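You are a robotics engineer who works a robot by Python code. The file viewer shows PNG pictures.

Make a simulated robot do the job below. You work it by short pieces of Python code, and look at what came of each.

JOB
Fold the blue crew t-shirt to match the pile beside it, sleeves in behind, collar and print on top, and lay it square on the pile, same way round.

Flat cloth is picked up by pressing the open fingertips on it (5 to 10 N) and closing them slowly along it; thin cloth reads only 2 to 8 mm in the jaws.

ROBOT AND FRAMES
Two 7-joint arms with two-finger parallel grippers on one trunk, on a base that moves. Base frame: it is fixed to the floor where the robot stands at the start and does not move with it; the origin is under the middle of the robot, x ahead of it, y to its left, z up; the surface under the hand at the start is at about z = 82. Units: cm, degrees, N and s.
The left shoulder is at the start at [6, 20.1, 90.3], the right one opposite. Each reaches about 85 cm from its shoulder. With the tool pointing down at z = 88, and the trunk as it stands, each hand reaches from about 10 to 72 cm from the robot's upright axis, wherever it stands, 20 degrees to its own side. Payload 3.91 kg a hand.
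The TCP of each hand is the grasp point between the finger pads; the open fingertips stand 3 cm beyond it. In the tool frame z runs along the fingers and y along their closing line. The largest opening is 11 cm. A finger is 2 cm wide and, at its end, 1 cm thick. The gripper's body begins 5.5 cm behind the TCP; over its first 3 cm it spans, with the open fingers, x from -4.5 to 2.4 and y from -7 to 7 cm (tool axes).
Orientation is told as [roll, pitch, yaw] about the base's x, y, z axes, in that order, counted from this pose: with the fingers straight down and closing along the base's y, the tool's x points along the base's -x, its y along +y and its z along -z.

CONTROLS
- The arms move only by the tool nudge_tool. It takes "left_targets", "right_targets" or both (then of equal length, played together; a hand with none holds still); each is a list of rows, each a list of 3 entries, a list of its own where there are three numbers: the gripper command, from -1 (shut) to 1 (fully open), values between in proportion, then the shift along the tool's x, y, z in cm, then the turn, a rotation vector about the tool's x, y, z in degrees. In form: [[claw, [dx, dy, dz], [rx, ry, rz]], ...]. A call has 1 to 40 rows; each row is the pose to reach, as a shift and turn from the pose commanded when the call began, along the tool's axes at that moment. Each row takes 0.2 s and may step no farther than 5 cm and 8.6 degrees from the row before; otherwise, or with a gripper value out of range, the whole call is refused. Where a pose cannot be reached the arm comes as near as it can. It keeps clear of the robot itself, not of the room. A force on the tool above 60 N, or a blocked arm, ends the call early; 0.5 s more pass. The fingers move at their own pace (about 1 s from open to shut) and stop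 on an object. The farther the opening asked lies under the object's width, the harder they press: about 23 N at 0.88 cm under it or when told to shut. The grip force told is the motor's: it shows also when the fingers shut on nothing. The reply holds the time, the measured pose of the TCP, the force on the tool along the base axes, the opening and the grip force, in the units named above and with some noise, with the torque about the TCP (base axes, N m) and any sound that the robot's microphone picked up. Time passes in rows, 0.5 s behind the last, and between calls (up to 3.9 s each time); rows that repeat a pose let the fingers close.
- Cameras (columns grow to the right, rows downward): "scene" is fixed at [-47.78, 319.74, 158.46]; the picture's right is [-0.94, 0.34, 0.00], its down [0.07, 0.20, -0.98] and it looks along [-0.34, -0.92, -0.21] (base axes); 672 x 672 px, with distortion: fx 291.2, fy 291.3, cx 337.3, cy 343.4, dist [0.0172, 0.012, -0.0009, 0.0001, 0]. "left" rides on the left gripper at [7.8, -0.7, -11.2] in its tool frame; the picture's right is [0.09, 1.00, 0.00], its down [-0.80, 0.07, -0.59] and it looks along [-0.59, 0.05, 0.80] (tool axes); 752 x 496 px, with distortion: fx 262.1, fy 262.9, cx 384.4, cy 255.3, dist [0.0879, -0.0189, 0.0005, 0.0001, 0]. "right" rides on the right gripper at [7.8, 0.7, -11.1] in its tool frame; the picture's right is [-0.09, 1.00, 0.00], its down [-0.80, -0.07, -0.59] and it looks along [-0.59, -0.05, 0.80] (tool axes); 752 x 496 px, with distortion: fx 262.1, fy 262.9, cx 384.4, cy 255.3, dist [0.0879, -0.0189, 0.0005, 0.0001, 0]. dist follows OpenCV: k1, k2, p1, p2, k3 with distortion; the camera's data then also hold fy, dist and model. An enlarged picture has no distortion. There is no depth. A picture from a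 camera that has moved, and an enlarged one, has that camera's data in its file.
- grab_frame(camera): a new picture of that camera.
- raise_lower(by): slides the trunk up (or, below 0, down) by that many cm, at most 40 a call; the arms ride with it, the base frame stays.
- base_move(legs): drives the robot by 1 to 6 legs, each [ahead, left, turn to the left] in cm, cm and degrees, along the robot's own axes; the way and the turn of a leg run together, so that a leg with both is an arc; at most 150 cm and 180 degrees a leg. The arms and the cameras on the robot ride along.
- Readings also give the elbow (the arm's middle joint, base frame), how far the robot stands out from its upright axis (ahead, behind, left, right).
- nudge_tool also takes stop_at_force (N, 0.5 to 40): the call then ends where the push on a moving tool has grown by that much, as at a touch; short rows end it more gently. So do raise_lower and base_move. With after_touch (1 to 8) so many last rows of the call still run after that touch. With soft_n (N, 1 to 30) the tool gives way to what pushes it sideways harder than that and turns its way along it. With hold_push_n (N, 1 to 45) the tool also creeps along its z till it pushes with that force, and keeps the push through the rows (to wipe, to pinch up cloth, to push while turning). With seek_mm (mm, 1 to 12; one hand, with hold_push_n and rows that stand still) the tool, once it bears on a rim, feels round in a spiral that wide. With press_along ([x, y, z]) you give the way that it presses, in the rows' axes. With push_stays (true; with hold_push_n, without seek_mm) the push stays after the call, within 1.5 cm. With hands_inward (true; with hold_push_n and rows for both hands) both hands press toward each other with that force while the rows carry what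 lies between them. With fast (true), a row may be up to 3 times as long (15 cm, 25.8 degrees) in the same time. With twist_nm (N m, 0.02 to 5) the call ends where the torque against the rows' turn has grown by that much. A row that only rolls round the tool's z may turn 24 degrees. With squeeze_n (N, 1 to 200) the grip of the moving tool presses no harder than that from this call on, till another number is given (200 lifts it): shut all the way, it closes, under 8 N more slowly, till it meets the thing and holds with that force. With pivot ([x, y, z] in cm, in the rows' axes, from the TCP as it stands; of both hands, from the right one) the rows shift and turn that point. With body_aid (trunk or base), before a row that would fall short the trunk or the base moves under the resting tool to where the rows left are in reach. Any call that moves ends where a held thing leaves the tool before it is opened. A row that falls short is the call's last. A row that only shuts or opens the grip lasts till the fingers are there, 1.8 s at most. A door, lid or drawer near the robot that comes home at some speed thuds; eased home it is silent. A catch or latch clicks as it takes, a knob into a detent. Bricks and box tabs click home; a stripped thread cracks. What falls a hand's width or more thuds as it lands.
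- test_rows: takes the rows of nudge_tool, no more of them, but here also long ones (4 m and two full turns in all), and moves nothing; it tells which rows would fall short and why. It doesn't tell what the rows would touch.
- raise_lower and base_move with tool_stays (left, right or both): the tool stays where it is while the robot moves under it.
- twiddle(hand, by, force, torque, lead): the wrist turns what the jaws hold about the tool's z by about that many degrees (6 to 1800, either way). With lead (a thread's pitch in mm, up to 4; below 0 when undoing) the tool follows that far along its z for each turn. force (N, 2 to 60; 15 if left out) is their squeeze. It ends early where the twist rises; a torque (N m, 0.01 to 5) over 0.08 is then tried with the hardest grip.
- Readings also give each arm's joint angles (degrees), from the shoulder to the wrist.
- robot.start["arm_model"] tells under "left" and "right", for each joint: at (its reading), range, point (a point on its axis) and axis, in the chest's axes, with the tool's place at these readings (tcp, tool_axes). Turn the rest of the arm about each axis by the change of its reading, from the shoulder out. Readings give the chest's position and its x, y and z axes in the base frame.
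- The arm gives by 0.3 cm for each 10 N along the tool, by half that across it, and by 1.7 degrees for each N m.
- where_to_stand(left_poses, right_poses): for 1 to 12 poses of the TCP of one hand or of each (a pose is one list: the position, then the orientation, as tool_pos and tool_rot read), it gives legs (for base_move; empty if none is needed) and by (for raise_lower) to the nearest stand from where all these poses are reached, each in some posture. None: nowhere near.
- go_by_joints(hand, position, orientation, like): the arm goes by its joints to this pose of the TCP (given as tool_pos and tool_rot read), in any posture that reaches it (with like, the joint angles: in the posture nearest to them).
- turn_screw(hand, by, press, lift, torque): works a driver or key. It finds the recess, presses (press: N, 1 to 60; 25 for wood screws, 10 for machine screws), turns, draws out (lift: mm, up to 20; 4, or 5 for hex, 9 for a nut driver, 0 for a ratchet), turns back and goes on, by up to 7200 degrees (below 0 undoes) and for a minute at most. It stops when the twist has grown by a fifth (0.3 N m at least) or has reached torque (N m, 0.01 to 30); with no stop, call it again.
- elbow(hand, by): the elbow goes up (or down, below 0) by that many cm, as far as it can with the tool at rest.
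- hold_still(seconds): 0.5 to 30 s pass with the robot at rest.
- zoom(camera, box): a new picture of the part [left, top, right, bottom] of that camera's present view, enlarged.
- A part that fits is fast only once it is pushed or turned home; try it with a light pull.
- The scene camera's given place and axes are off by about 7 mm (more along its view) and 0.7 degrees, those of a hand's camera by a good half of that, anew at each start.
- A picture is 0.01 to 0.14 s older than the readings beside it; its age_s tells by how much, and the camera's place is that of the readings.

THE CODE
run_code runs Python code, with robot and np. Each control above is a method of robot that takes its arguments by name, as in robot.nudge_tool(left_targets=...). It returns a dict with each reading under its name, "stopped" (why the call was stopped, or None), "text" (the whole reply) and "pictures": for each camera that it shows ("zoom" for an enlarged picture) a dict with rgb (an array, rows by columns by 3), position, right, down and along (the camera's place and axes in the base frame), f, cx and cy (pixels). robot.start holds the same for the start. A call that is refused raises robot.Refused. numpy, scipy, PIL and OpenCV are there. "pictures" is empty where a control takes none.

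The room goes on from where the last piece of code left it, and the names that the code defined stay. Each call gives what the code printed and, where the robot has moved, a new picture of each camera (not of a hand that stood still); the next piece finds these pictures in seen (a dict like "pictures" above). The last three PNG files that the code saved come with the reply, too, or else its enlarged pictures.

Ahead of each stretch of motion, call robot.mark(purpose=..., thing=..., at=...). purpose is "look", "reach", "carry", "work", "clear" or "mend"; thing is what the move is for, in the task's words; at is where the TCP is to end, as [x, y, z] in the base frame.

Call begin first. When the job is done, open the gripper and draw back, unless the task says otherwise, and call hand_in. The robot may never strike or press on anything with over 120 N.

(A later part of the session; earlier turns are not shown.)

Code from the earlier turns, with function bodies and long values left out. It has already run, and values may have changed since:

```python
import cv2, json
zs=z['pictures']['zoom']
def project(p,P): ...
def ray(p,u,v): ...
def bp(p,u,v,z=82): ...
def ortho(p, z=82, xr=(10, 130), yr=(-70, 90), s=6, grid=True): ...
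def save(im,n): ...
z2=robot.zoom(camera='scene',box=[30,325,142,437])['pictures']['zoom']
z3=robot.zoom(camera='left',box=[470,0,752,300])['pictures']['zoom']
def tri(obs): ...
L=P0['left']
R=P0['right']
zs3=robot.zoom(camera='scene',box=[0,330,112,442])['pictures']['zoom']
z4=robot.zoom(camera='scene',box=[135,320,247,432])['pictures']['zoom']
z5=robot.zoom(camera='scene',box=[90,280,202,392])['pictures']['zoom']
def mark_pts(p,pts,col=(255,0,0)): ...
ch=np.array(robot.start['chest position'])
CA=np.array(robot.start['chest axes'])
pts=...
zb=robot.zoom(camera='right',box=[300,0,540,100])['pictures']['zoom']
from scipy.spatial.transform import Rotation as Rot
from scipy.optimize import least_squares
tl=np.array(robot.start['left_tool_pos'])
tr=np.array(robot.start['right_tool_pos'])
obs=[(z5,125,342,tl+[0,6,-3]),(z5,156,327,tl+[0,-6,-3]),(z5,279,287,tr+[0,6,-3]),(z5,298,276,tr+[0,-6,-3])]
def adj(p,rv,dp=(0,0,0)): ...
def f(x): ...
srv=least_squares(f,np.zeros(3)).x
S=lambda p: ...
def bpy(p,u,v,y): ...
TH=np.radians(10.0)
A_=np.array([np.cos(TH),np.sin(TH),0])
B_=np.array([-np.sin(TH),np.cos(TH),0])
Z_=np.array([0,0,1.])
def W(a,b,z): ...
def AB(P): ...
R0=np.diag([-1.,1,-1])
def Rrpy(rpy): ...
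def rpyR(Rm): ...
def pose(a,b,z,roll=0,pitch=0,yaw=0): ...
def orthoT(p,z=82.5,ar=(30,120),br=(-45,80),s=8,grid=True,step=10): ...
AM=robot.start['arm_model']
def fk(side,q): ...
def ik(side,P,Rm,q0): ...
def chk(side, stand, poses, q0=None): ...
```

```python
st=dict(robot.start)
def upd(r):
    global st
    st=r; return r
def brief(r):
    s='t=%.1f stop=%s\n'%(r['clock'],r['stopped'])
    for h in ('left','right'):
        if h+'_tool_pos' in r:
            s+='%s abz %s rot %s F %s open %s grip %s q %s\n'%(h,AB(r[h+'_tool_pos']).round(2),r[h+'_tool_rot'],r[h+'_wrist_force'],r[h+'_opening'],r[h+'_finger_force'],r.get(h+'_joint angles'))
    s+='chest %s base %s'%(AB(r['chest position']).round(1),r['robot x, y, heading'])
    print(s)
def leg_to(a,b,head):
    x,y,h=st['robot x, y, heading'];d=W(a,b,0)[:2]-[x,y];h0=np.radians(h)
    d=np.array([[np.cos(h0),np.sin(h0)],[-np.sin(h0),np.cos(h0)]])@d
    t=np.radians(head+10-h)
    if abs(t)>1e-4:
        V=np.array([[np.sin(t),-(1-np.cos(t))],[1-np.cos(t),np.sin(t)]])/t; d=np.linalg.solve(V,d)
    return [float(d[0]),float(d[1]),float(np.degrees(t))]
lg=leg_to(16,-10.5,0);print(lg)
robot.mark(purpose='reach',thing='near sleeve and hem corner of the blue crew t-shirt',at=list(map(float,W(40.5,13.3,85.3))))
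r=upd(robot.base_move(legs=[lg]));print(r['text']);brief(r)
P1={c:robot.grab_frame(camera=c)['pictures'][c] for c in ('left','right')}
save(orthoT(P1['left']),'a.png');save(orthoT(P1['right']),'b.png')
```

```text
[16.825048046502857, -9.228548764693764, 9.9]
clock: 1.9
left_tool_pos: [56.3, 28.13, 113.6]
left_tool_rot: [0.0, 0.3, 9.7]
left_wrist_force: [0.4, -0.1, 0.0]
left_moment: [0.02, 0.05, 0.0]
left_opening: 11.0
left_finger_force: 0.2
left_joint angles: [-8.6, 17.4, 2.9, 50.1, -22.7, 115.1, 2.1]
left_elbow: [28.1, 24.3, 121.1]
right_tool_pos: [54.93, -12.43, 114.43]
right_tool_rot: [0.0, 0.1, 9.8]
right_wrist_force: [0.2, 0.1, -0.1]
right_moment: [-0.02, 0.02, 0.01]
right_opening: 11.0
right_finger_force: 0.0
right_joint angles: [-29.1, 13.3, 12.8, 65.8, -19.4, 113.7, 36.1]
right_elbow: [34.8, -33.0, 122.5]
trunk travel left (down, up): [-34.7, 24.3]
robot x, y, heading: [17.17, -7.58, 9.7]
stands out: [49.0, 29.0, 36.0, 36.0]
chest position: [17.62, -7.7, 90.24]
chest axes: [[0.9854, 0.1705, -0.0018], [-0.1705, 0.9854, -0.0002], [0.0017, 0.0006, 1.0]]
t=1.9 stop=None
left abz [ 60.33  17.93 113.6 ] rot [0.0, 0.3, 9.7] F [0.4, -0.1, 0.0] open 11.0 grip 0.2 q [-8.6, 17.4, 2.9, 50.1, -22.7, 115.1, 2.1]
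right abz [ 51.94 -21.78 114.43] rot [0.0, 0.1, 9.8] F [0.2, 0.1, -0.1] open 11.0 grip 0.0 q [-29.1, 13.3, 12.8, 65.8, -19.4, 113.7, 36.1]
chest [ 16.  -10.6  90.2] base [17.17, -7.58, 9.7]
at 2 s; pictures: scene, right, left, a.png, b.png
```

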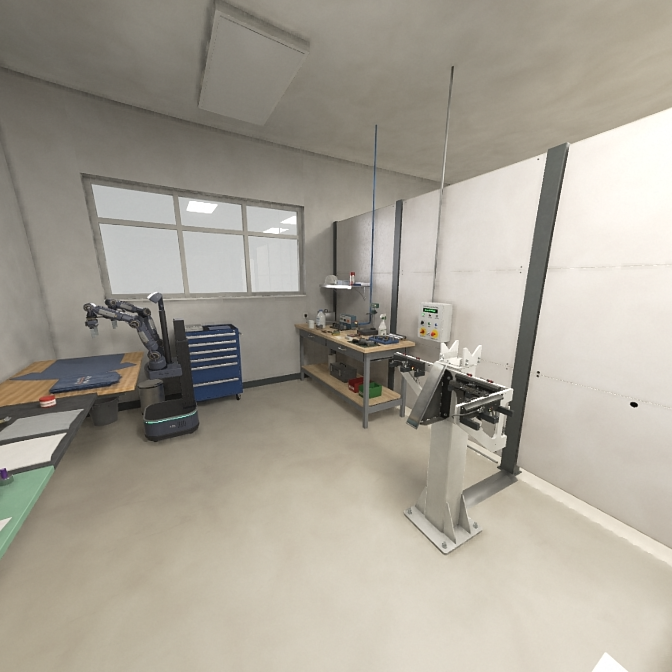

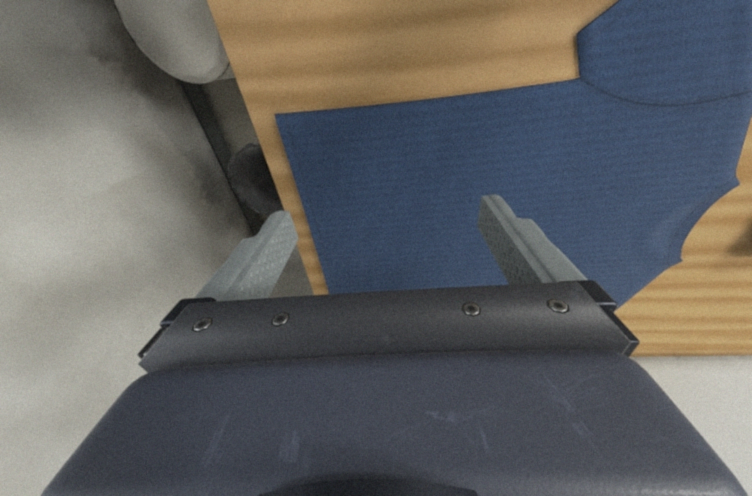

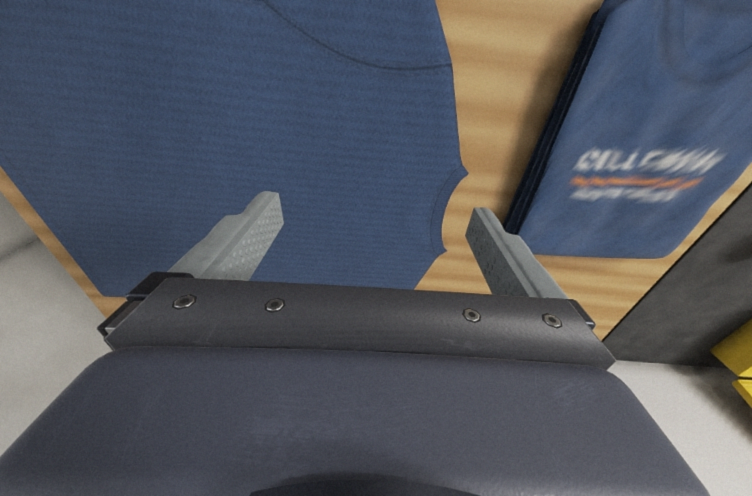

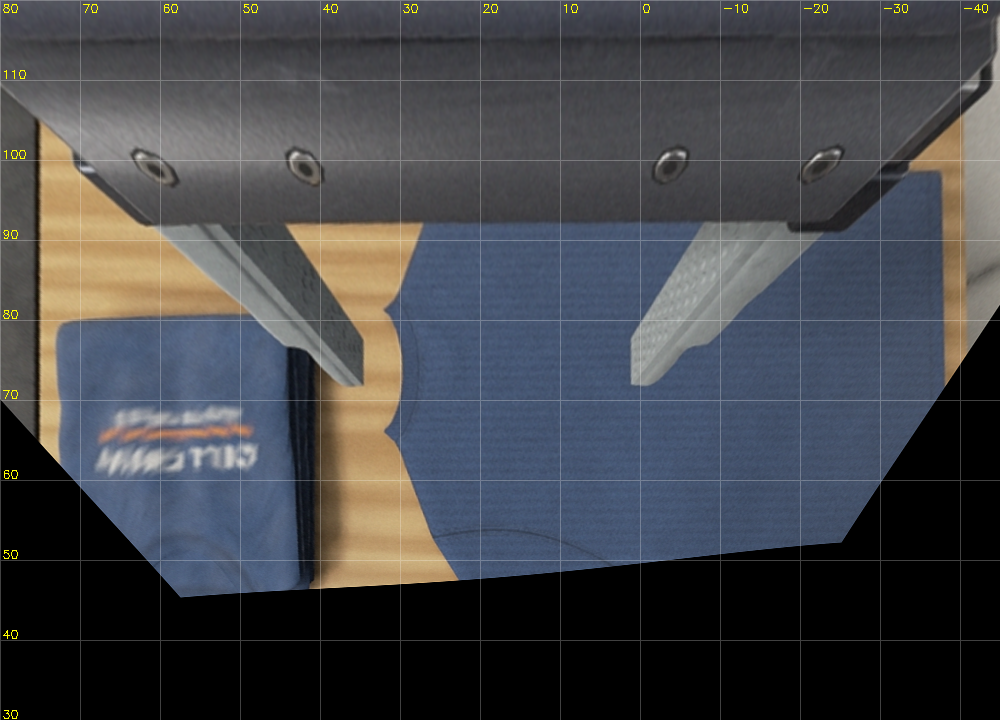

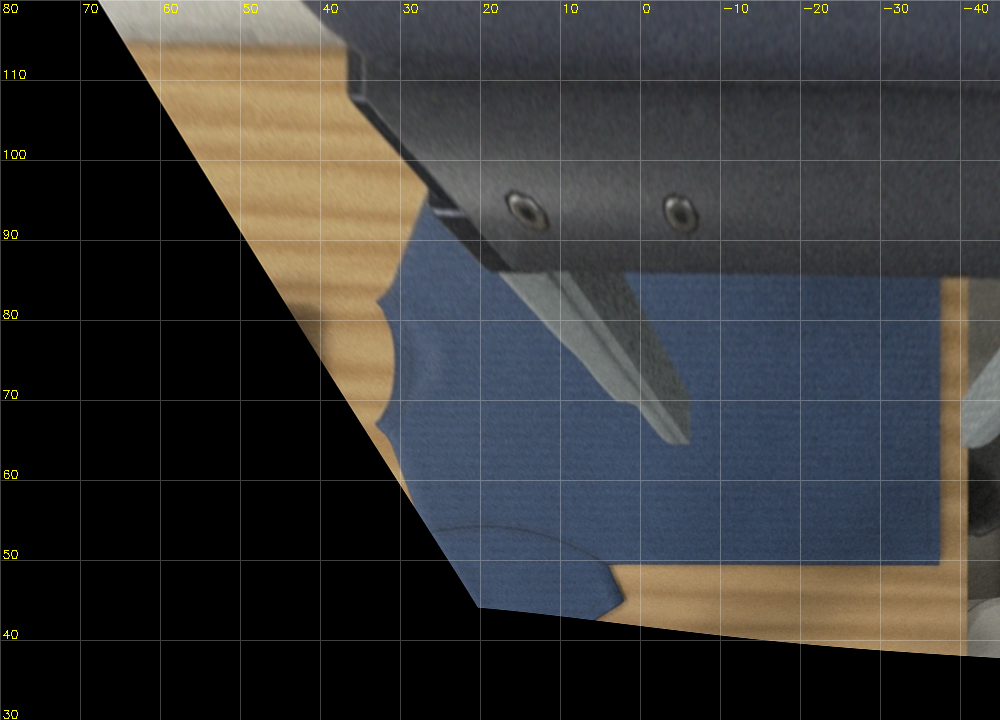

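```python
def claw(op): return float(np.clip(-1+2*op/11,-1,1))
def cur(h): return np.array(st[h+'_tool_pos'],float),Rrpy(st[h+'_tool_rot'])
def curT(h):
    p,Rm=cur(h); e=rpyR(Rot.from_euler('z',-10,degrees=True).as_matrix()@Rm); return np.r_[AB(p),e]
def RT(e): return Rot.from_euler('z',10,degrees=True).as_matrix()@Rrpy(e)
def rows(h,poses,ops,ref=None):
    p0,Rm=cur(h) if ref is None else (W(*ref[:3]),RT(ref[3:]))
    out=[]
    for q,o in zip(poses,ops):
        d=Rm.T@(W(*q[:3])-p0); rv=np.degrees(Rot.from_matrix(Rm.T@RT(q[3:6])).as_rotvec())
        out.append([claw(o),[float(x) for x in d],[float(x) for x in rv]])
    return out
def steps(rw):
    P=np.array([[0,0,0]]+[r[1] for r in rw]);Q=Rot.from_rotvec(np.radians([[0,0,0]]+[r[2] for r in rw]))
    return np.linalg.norm(np.diff(P,axis=0),axis=1).max().round(2),np.degrees((Q[:-1].inv()*Q[1:]).magnitude()).max().round(1)
def ease(n,k=0.7):
    t=np.arange(1,n+1)/n; return (1-k)*t+k*(3*t*t-2*t**3)
def bez(ctrl,n,k=0.7):
    from math import comb
    C=np.array(ctrl,float);m=len(C)-1;t=np.linspace(0,1,400)
    Pn=sum(comb(m,i)*((1-t)**(m-i)*t**i)[:,None]*C[i] for i in range(m+1))
    s=np.r_[0,np.cumsum(np.linalg.norm(np.diff(Pn[:,:3],axis=0),axis=1)+0.3*np.linalg.norm(np.diff(Pn[:,3:],axis=0),axis=1)+1e-9)];s/=s[-1]
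    return np.stack([np.interp(ease(n,k),s,Pn[:,j]) for j in range(C.shape[1])],1)
def ramp(a,b,n,upto=None):
    upto=upto or n; return [a+(b-a)*min(1,(i+1)/upto) for i in range(n)]
n=11
gl=[40.6,13.4,86.8,0,0,0];gr=[50.7,-34.05,86.8,0,0,0]
pl=bez([curT('left'),[41,13.4,102,0,0,0],gl],n);pr=bez([curT('right'),[50.7,-34,102,0,0,0],gr],n)
rl=rows('left',pl,[4.5]*n);rr=rows('right',pr,[4.5]*n)
print(steps(rl),steps(rr))
t=robot.test_rows(left_targets=rl,right_targets=rr);print(t['text'])
```

```text
(np.float64(4.3), np.float64(0.1)) (np.float64(3.8), np.float64(0.0))
every row is in reach
at 2 s; pictures: scene
```

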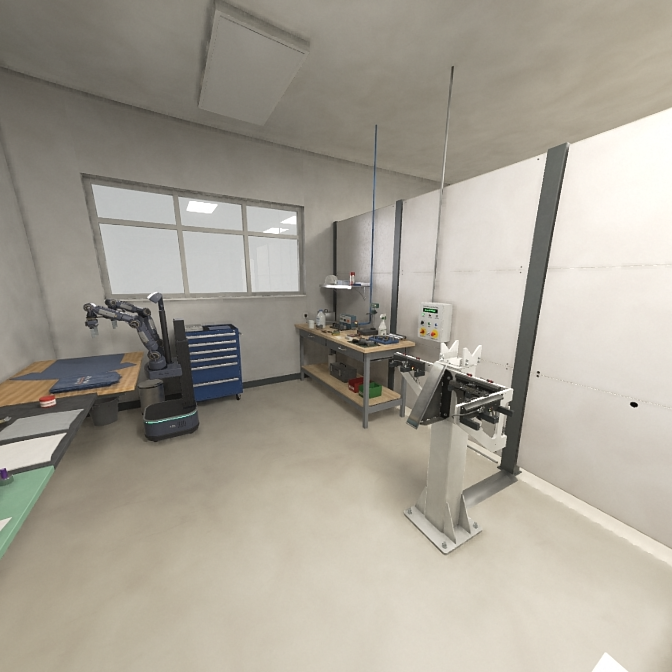

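```python
robot.mark(purpose='reach',thing='near sleeve and hem corner of the blue crew t-shirt',at=list(map(float,W(40.6,13.4,85.3))))
r=upd(robot.nudge_tool(left_targets=rl,right_targets=rr));brief(r)
def grab(): return {c:robot.grab_frame(camera=c)['pictures'][c] for c in ('left','right')}
P2=grab()
def foot(im,ar,br,s,a,b,op):
    for sg in (1,-1):
        b0=b+sg*op/2;b1=b+sg*(op/2+1)
        cv2.rectangle(im,(int((br[1]-b0)*s),int((ar[1]-a-1)*s)),(int((br[1]-b1)*s),int((ar[1]-a+1)*s)),(255,0,0),1)
    return im
i1=foot(orthoT(P2['left'],82.4,(30,55),(0,28),20,step=5),(30,55),(0,28),20,40.6,13.4,4.5)
i2=foot(orthoT(P2['right'],82.4,(40,65),(-46,-22),20,step=5),(40,65),(-46,-22),20,50.7,-34.05,4.5)
save(np.hstack([i1,i2]),'a.png')
```

```text
t=4.6 stop=None
left abz [40.53 13.4  86.77] rot [-0.1, -0.1, 9.7] F [0.2, 0.1, 0.1] open 4.55 grip 0.1 q [-6.5, -14.7, -0.2, 134.1, -22.1, 64.5, 16.5]
right abz [ 50.65 -34.08  86.84] rot [0.0, 0.2, 9.8] F [-0.1, 0.2, 0.1] open 4.49 grip 0.1 q [-8.4, 4.4, -2.8, 117.6, -22.4, 62.1, 16.9]
chest [ 15.9 -10.7  90.2] base [17.15, -7.59, 9.7]
at 5 s; pictures: scene, right, left, a.png
```

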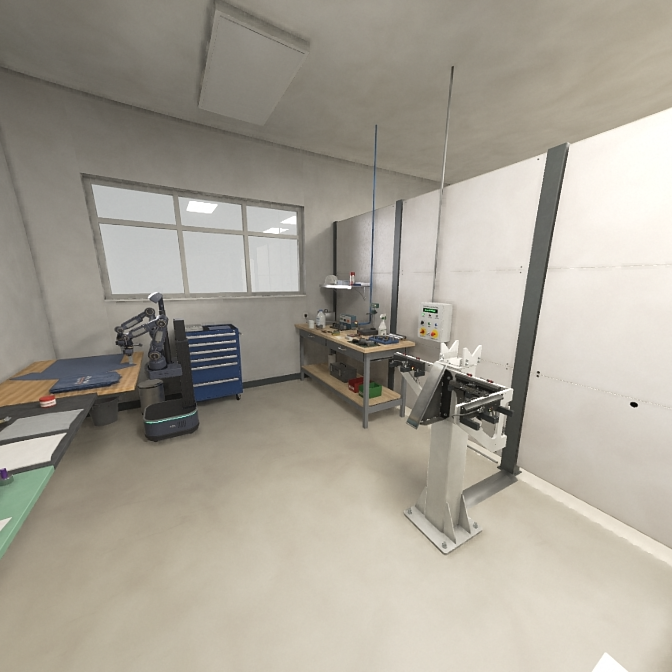

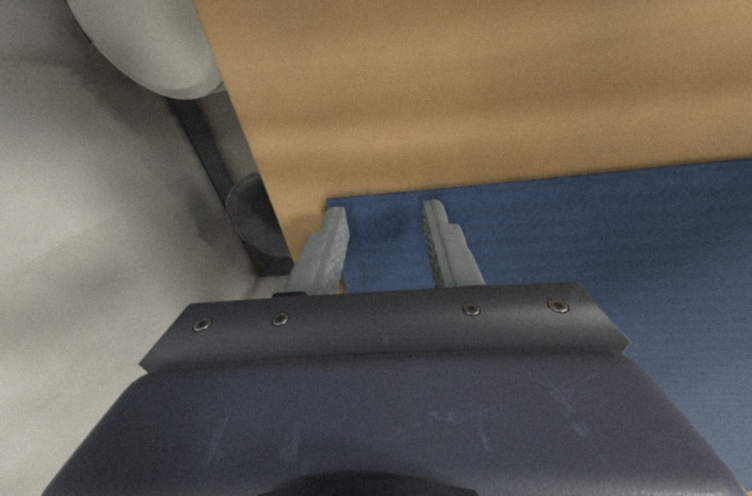

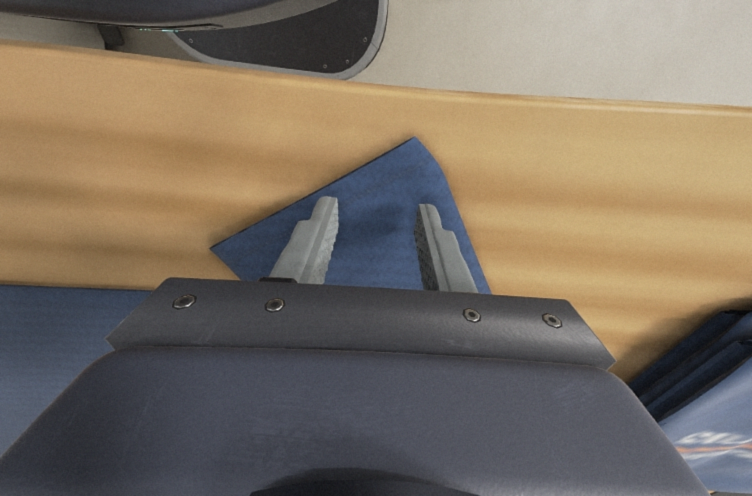

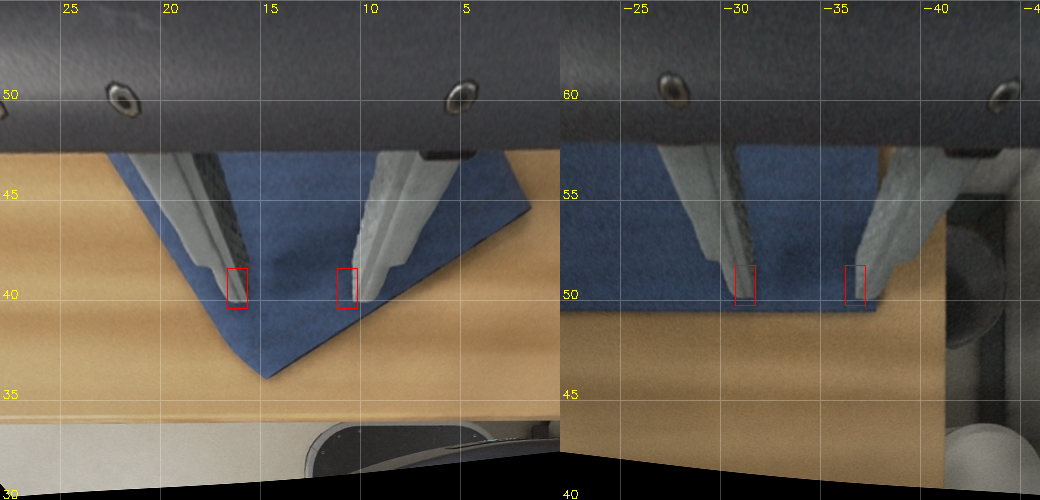

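```python
n=7
still=[[claw(4.5),[0,0,0],[0,0,0]]]*n
r=upd(robot.nudge_tool(left_targets=still,right_targets=still,hold_push_n=7));brief(r)
print(r['text'].split('\n')[0:2])
if r['left_wrist_force'][2]>4 and r['right_wrist_force'][2]>4:
    ops=[3.9,3.3,2.7,2.1,1.5,0,0,0,0]
    sh=[0,0.3,0.6,0.9,1.2,1.55,1.9,2.0,2.0]
    rl=[[claw(o),[0,0,0],[0,0,0]] for o in ops]
    rr=[[claw(o),[0,s_,0],[0,0,0]] for o,s_ in zip(ops,sh)]
    r=upd(robot.nudge_tool(left_targets=rl,right_targets=rr,hold_push_n=7));brief(r)
def zs_(box,n=None):
    p=S(robot.zoom(camera='scene',box=box)['pictures']['zoom'])
    if n: save(p['rgb'],n)
    return p
```

```text
t=6.5 stop=None
left abz [40.55 13.36 85.31] rot [-0.1, -0.1, 9.7] F [0.5, -0.2, 0.6] open 4.55 grip 0.1 q [-5.9, -13.1, -0.9, 135.9, -23.1, 60.9, 16.9]
right abz [ 50.69 -34.05  85.32] rot [0.0, 0.1, 9.8] F [-0.2, 0.7, 3.2] open 4.49 grip 0.1 q [-7.8, 5.8, -3.3, 119.2, -23.2, 58.9, 17.3]
chest [ 15.9 -10.7  90.2] base [17.15, -7.58, 9.7]
['clock: 6.5', 'left_tool_pos: [37.61, 20.2, 85.31]']
at 7 s; pictures: scene, right, left
```

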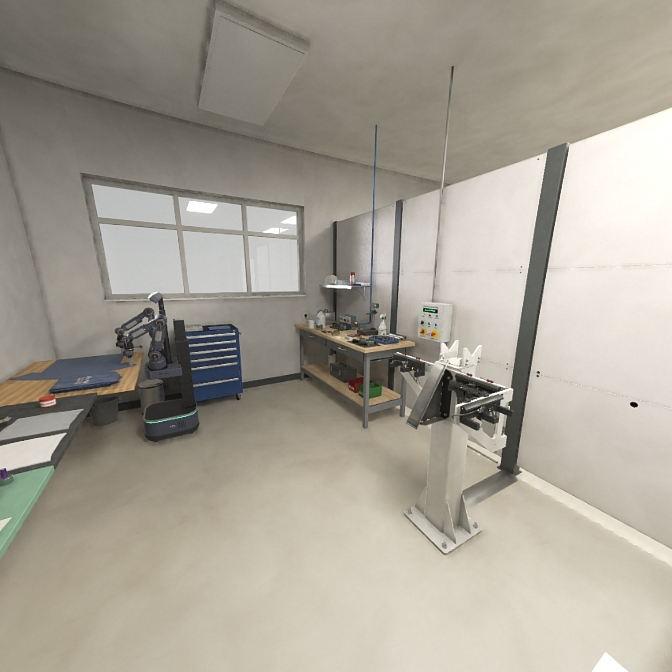

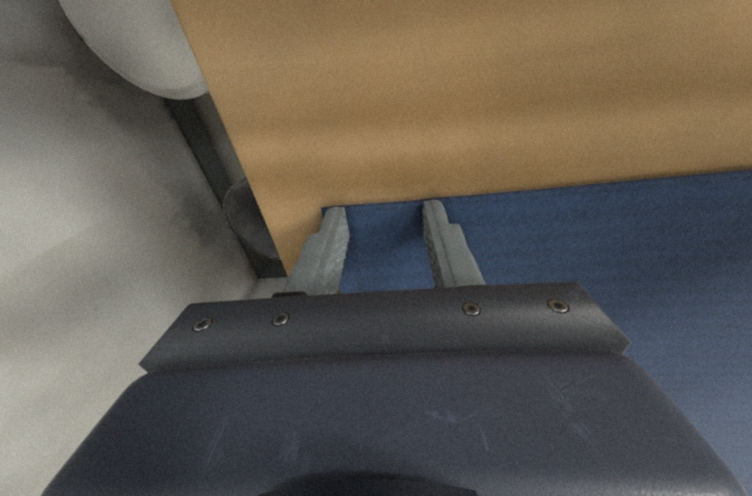

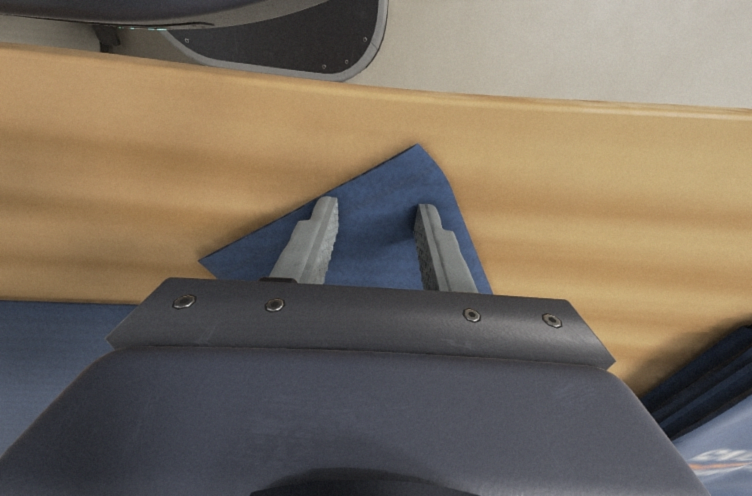

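```python
ops=[4.5]*4+[3.9,3.3,2.7,2.1,1.5,0,0,0]
sh=[0]*4+[0,0.3,0.6,0.9,1.2,1.6,2.0,2.0]
rl=[[claw(o),[0,0,0],[0,0,0]] for o in ops]
rr=[[claw(o),[0,s_,0],[0,0,0]] for o,s_ in zip(ops,sh)]
r=upd(robot.nudge_tool(left_targets=rl,right_targets=rr,hold_push_n=7));brief(r)
def zh(h,box=(260,120,510,300)): return robot.zoom(camera=h,box=list(box))['pictures']['zoom']
save(zh('left')['rgb'],'a.png');save(zh('right')['rgb'],'b.png')
```

```text
t=9.9 stop=None
left abz [40.58 13.34 85.2 ] rot [-0.1, 0.0, 10.1] F [0.7, -1.7, 6.9] open 0.59 grip 2.6 q [-5.7, -12.7, -0.8, 135.9, -23.2, 60.7, 17.3]
right abz [ 50.69 -32.15  85.29] rot [-0.4, -0.2, 9.8] F [0.7, -1.9, 7.2] open 0.69 grip 3.2 q [-10.1, 6.9, -1.7, 119.6, -23.6, 58.7, 21.7]
chest [ 15.9 -10.7  90.2] base [17.15, -7.59, 9.7]
at 10 s; pictures: scene, right, left, a.png, b.png
```

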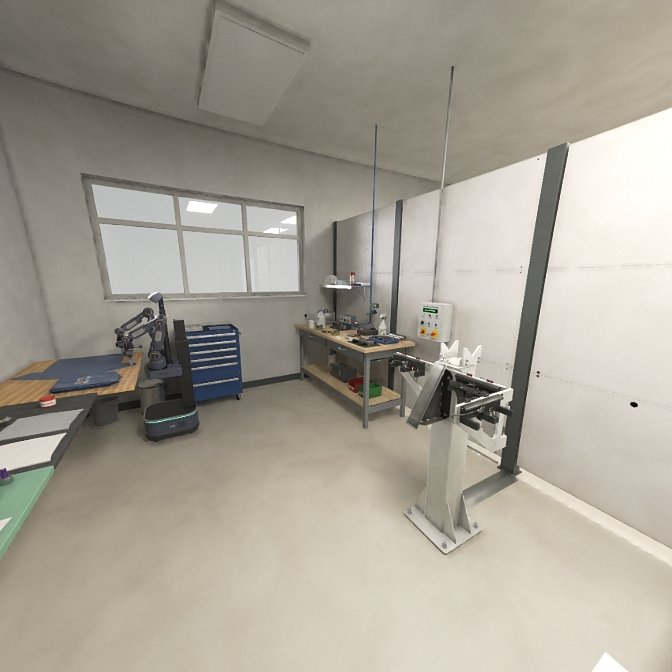

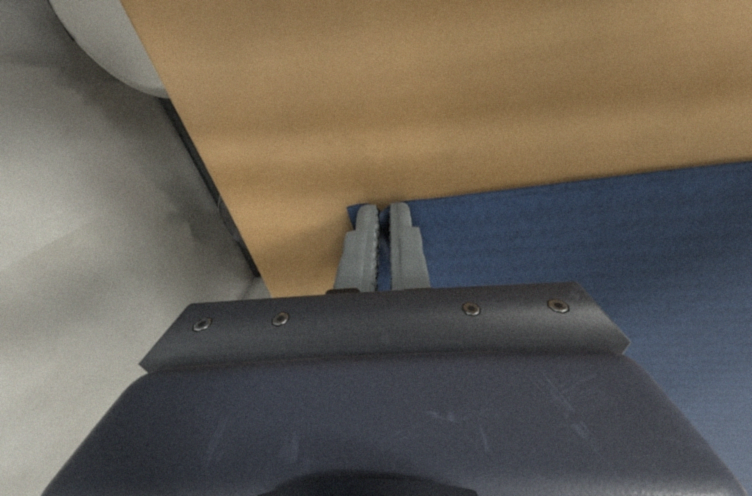

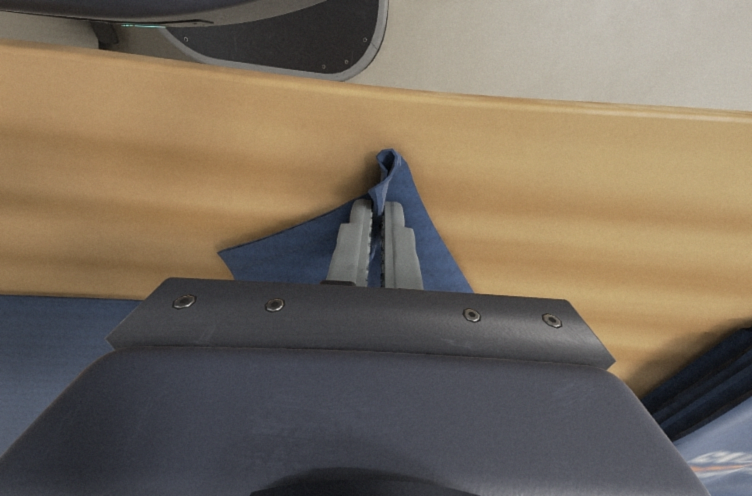

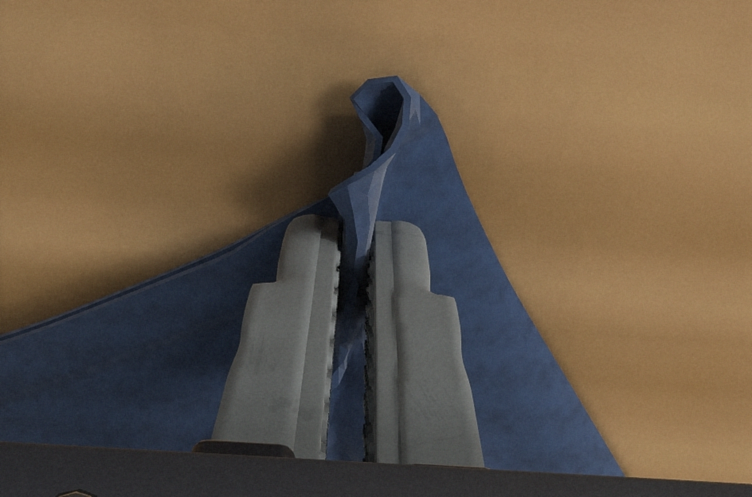

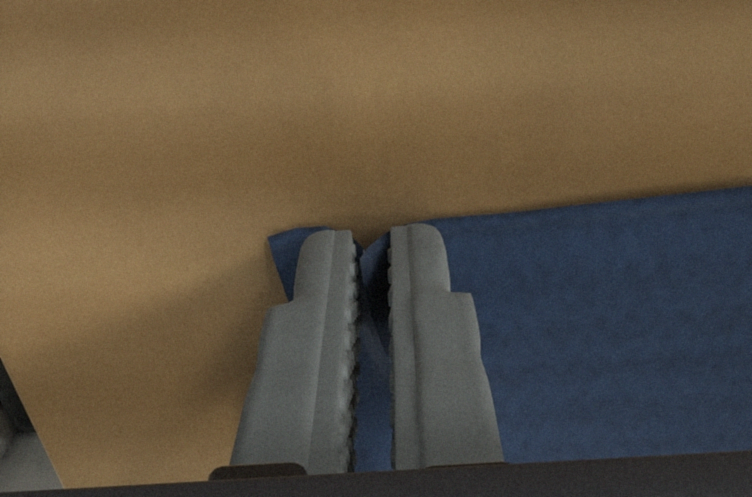

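```python
ZT=82.15
def tip2tcp(a,b,z,roll=0,pitch=0,yaw=0):
    zt=Rrpy([roll,pitch,yaw])[:,2]; return [a-3*zt[0],b-3*zt[1],z-3*zt[2],roll,pitch,yaw]
def tipT(h):
    c=curT(h); return c[:3]+3*Rrpy(c[3:])[:,2]
def flip(t0,t1,hgt,e0,e1,n,k=0.6):
    out=[]
    t0=np.array(t0,float);t1=np.array(t1,float)
    for s in ease(n,k):
        ph=np.pi*s;w=(1-np.cos(ph))/2
        p=t0+(t1-t0)*w;p[2]+=hgt*np.sin(ph)
        e=np.array(e0)+(np.array(e1)-np.array(e0))*s
        out.append(tip2tcp(*p,*e))
    return np.array(out)
n=20
tl=tipT('left');tr=tipT('right');print(tl,tr)
pl=flip(tl,[77.0,13.4,ZT+2.5],13,curT('left')[3:],[0,15,0],n)
pr=flip(tr,[67.0,-32.15,ZT+2.0],6.3,curT('right')[3:],[0,35,0],n)
rl=rows('left',pl,[0]*n);rr=rows('right',pr,[0]*n);print(steps(rl),steps(rr))
t=robot.test_rows(left_targets=rl,right_targets=rr);print(t['text'])
if 'every row' in t['text']:
    robot.mark(purpose='work',thing='fold the near side and sleeve of the blue crew t-shirt in',at=list(map(float,W(*pl[-1][:3]))))
    r=upd(robot.nudge_tool(left_targets=rl,right_targets=rr));brief(r)
    zq=zs_([30,325,142,437],'a.png'); save(orthoT(zq,82.5),'b.png')
```

```text
[40.58224126 13.33033059 82.20000457] [ 50.69763148 -32.1711593   82.29009138]
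(np.float64(3.77), np.float64(1.0)) (np.float64(1.79), np.float64(2.3))
every row is in reach
t=15.1 stop=None
left abz [77.64 13.41 87.38] rot [0.2, 15.0, 10.0] F [0.5, -0.6, -0.1] open 0.55 grip 2.4 q [-1.9, 61.0, 0.0, 26.9, -19.9, 107.4, 1.3]
right abz [ 68.69 -32.02  86.35] rot [0.8, 35.0, 10.5] F [0.0, 0.3, 1.2] open 0.64 grip 2.7 q [-4.3, 55.8, -2.7, 46.0, -13.7, 114.5, 6.4]
chest [ 16.1 -10.7  90.2] base [17.15, -7.58, 9.7]
at 15 s; pictures: scene, right, left, a.png, b.png
```

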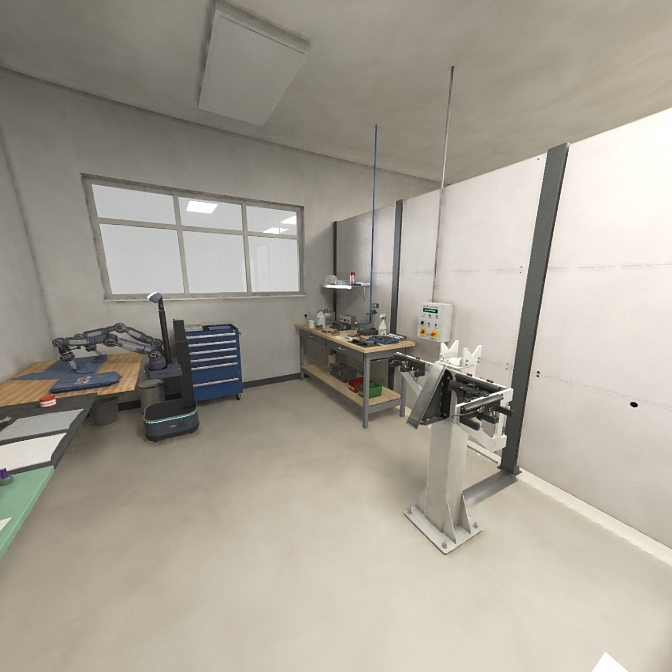

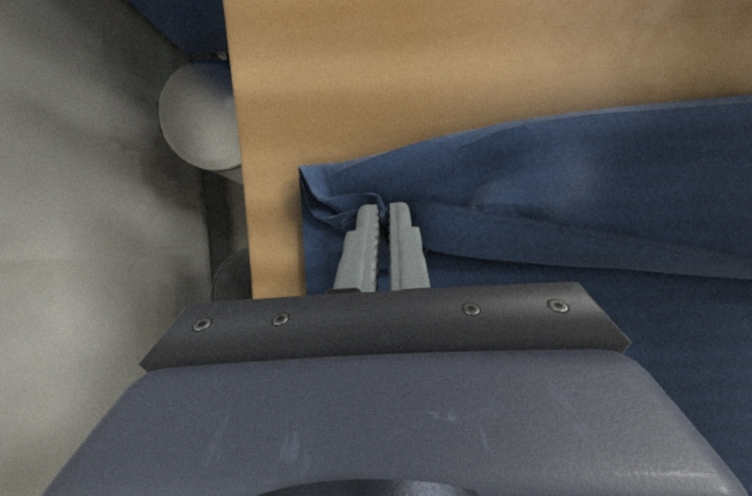

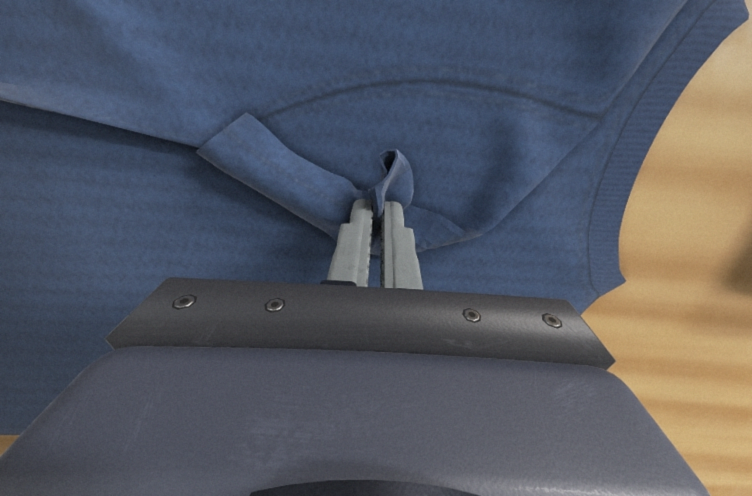

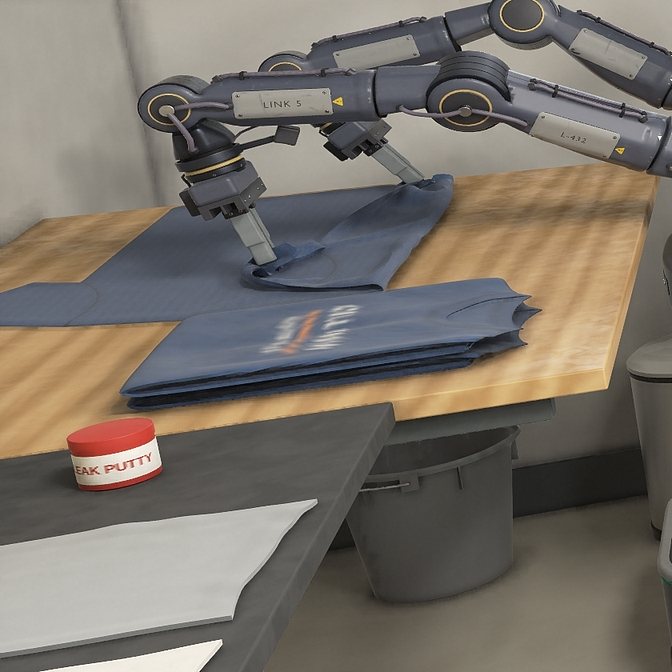

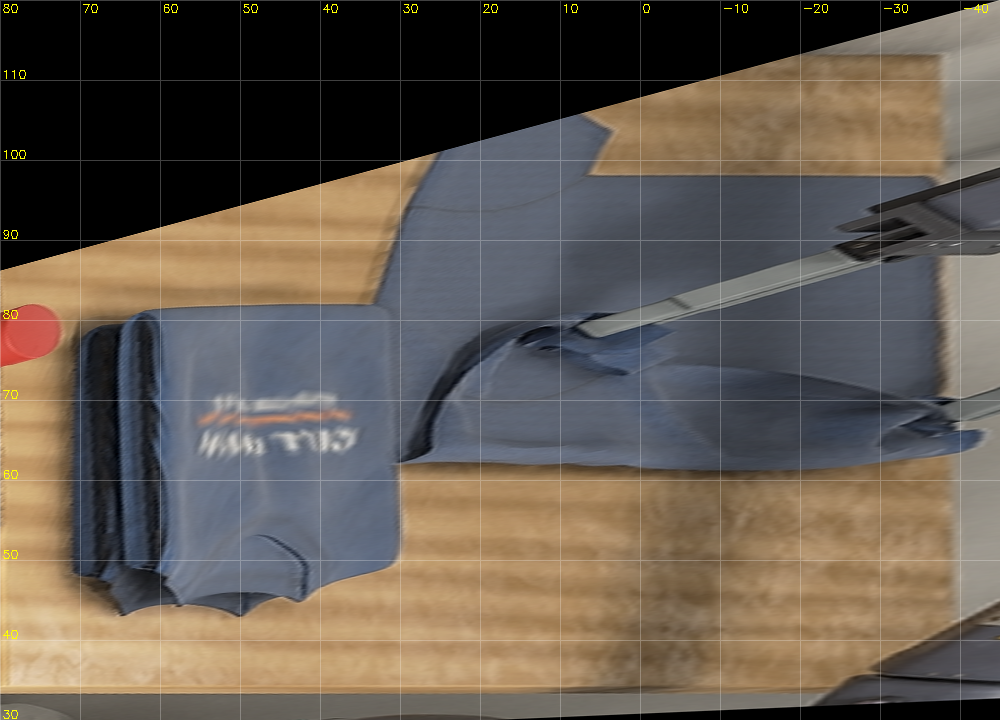

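```python
P3=grab()
save(np.vstack([orthoT(P3['right'],82.8,(52,85),(-45,35),12,step=5),orthoT(P3['left'],82.8,(58,92),(-45,35),12,step=5)]),'a.png')
save(zh('right',(270,110,520,275))['rgb'],'b.png')
zq=zs_([65,340,115,390],'c.png')
print(tri([(P3['right'],300,167),(S(zq),0,0)]))
```

```text
(array([ 83.25, -12.17, 103.65]), array([9.88, 9.88]))
at 15 s; pictures: a.png, b.png, c.png
```

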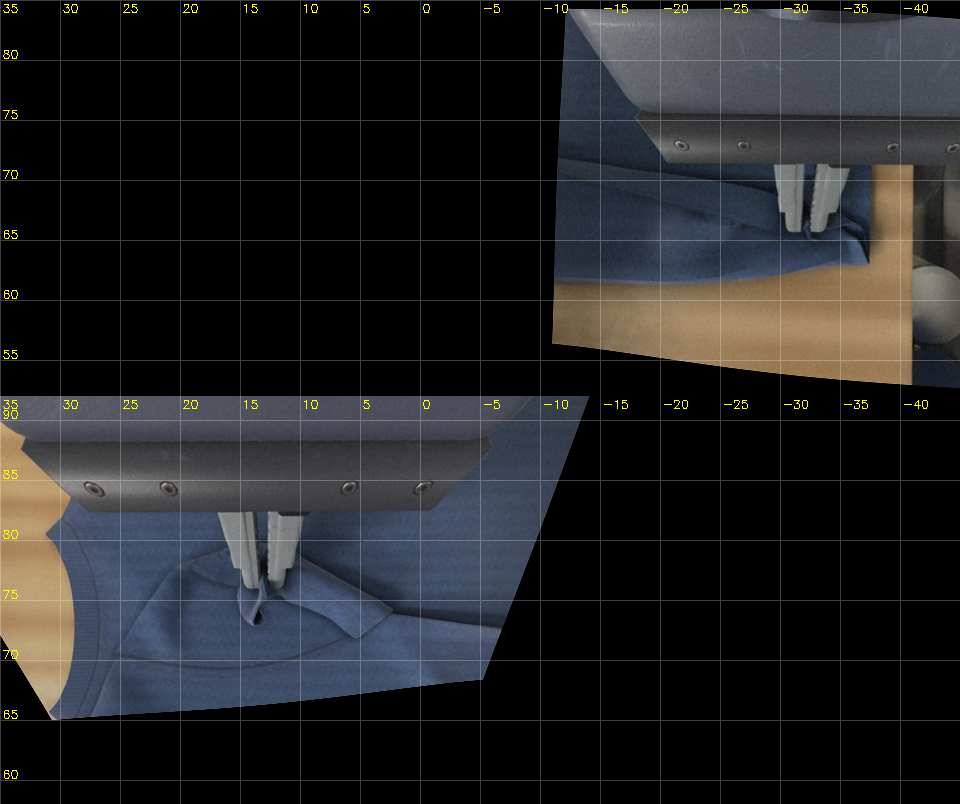

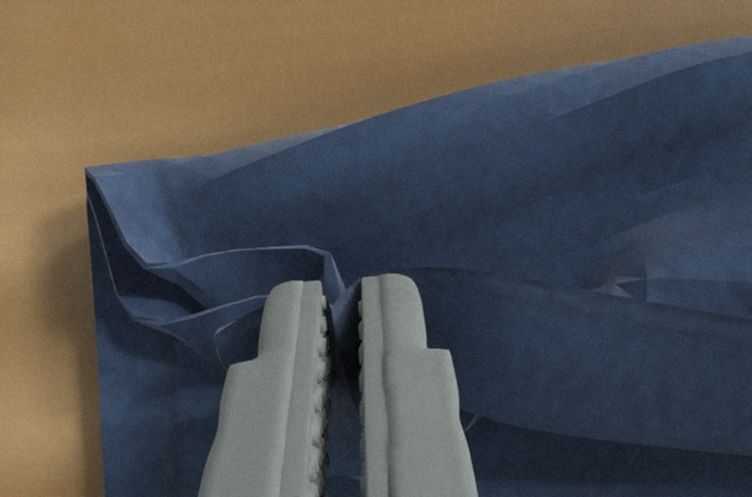

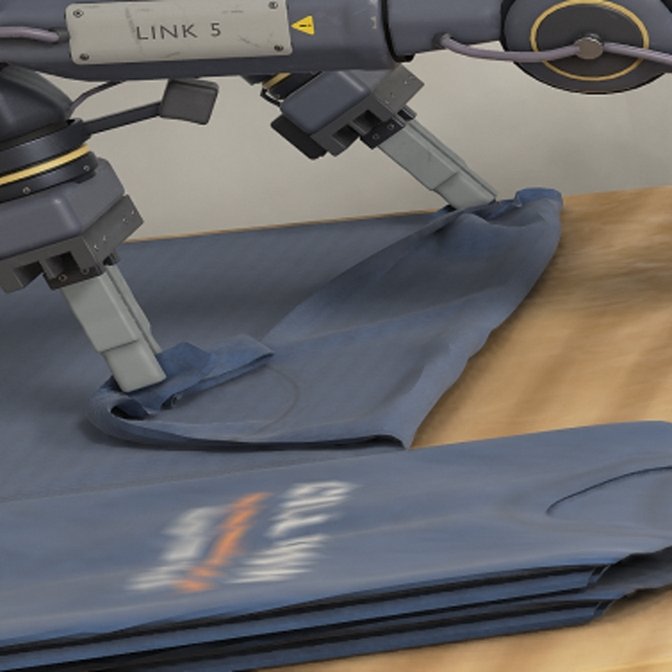

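```python
from scipy.interpolate import CubicSpline
def spl(wps,n,k=0.4,ts=None):
    wps=np.array(wps,float); ts=np.linspace(0,1,len(wps)) if ts is None else np.array(ts,float)/ts[-1]
    return CubicSpline(ts,wps,bc_type='natural')(ease(n,k))
def tips(path): return np.array([tip2tcp(*q) for q in path])
tl=tipT('left');tr=tipT('right')
wl=[[*tl,*curT('left')[3:]],[71,13.4,ZT+12,0,10,0],[62,13.4,ZT+17.6,0,3,0],[55.5,13.4,ZT+16.3,0,0,0],[56.3,13.4,ZT+14,0,3,0],[63,13.4,ZT+12.8,0,13,0],[70.5,13.4,ZT+6.5,0,25,0]]
wr=[[*tr,*curT('right')[3:]],[65.3,-32.2,ZT+6,0,25,0],[61,-32.2,ZT+8.2,0,13,0],[57.2,-32.2,ZT+7.3,0,8,0],[57.2,-32.2,ZT+5.8,0,13,0],[60,-32.2,ZT+5.7,0,27,0],[63,-32.2,ZT+4.6,0,40,0]]
n=22
pl=tips(spl(wl,n));pr=tips(spl(wr,n))
rl=rows('left',pl,[0]*n);rr=rows('right',pr,[0]*n);print(steps(rl),steps(rr))
t=robot.test_rows(left_targets=rl,right_targets=rr);print(t['text'])
def look2(ar=(52,85),z=82.8):
    global PP,zq
    PP=grab()
    zq=zs_([30,325,142,437])
    save(np.vstack([orthoT(PP['right'],z,ar,(-45,35),12,step=5),orthoT(PP['left'],z,ar,(-45,35),12,step=5),orthoT(zq,z,ar,(-45,35),12,step=5)]),'a.png')
if 'every row' in t['text']:
    robot.mark(purpose='mend',thing='lay the near side fold of the blue crew t-shirt 2 cm further out',at=list(map(float,W(*pl[-1][:3]))))
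    r=upd(robot.nudge_tool(left_targets=rl,right_targets=rr));brief(r)
    look2(); zs_([65,335,120,390],'c.png')
```

```text
(np.float64(3.35), np.float64(3.2)) (np.float64(1.7), np.float64(4.3))
every row is in reach
t=21.2 stop=None
left abz [71.78 13.38 91.47] rot [-0.1, 24.8, 10.0] F [0.5, -0.5, -0.3] open 0.55 grip 2.1 q [-5.9, 53.3, -9.3, 37.0, -12.3, 114.9, 0.6]
right abz [ 64.71 -32.23  89.17] rot [-0.2, 38.5, 9.9] F [0.0, 0.1, 0.0] open 0.39 grip 22.8 q [-21.8, 53.6, -40.4, 55.8, 6.6, 114.8, -7.9]
chest [ 16.1 -10.7  90.2] base [17.15, -7.59, 9.7]
at 22 s; pictures: scene, right, left, a.png, c.png
```

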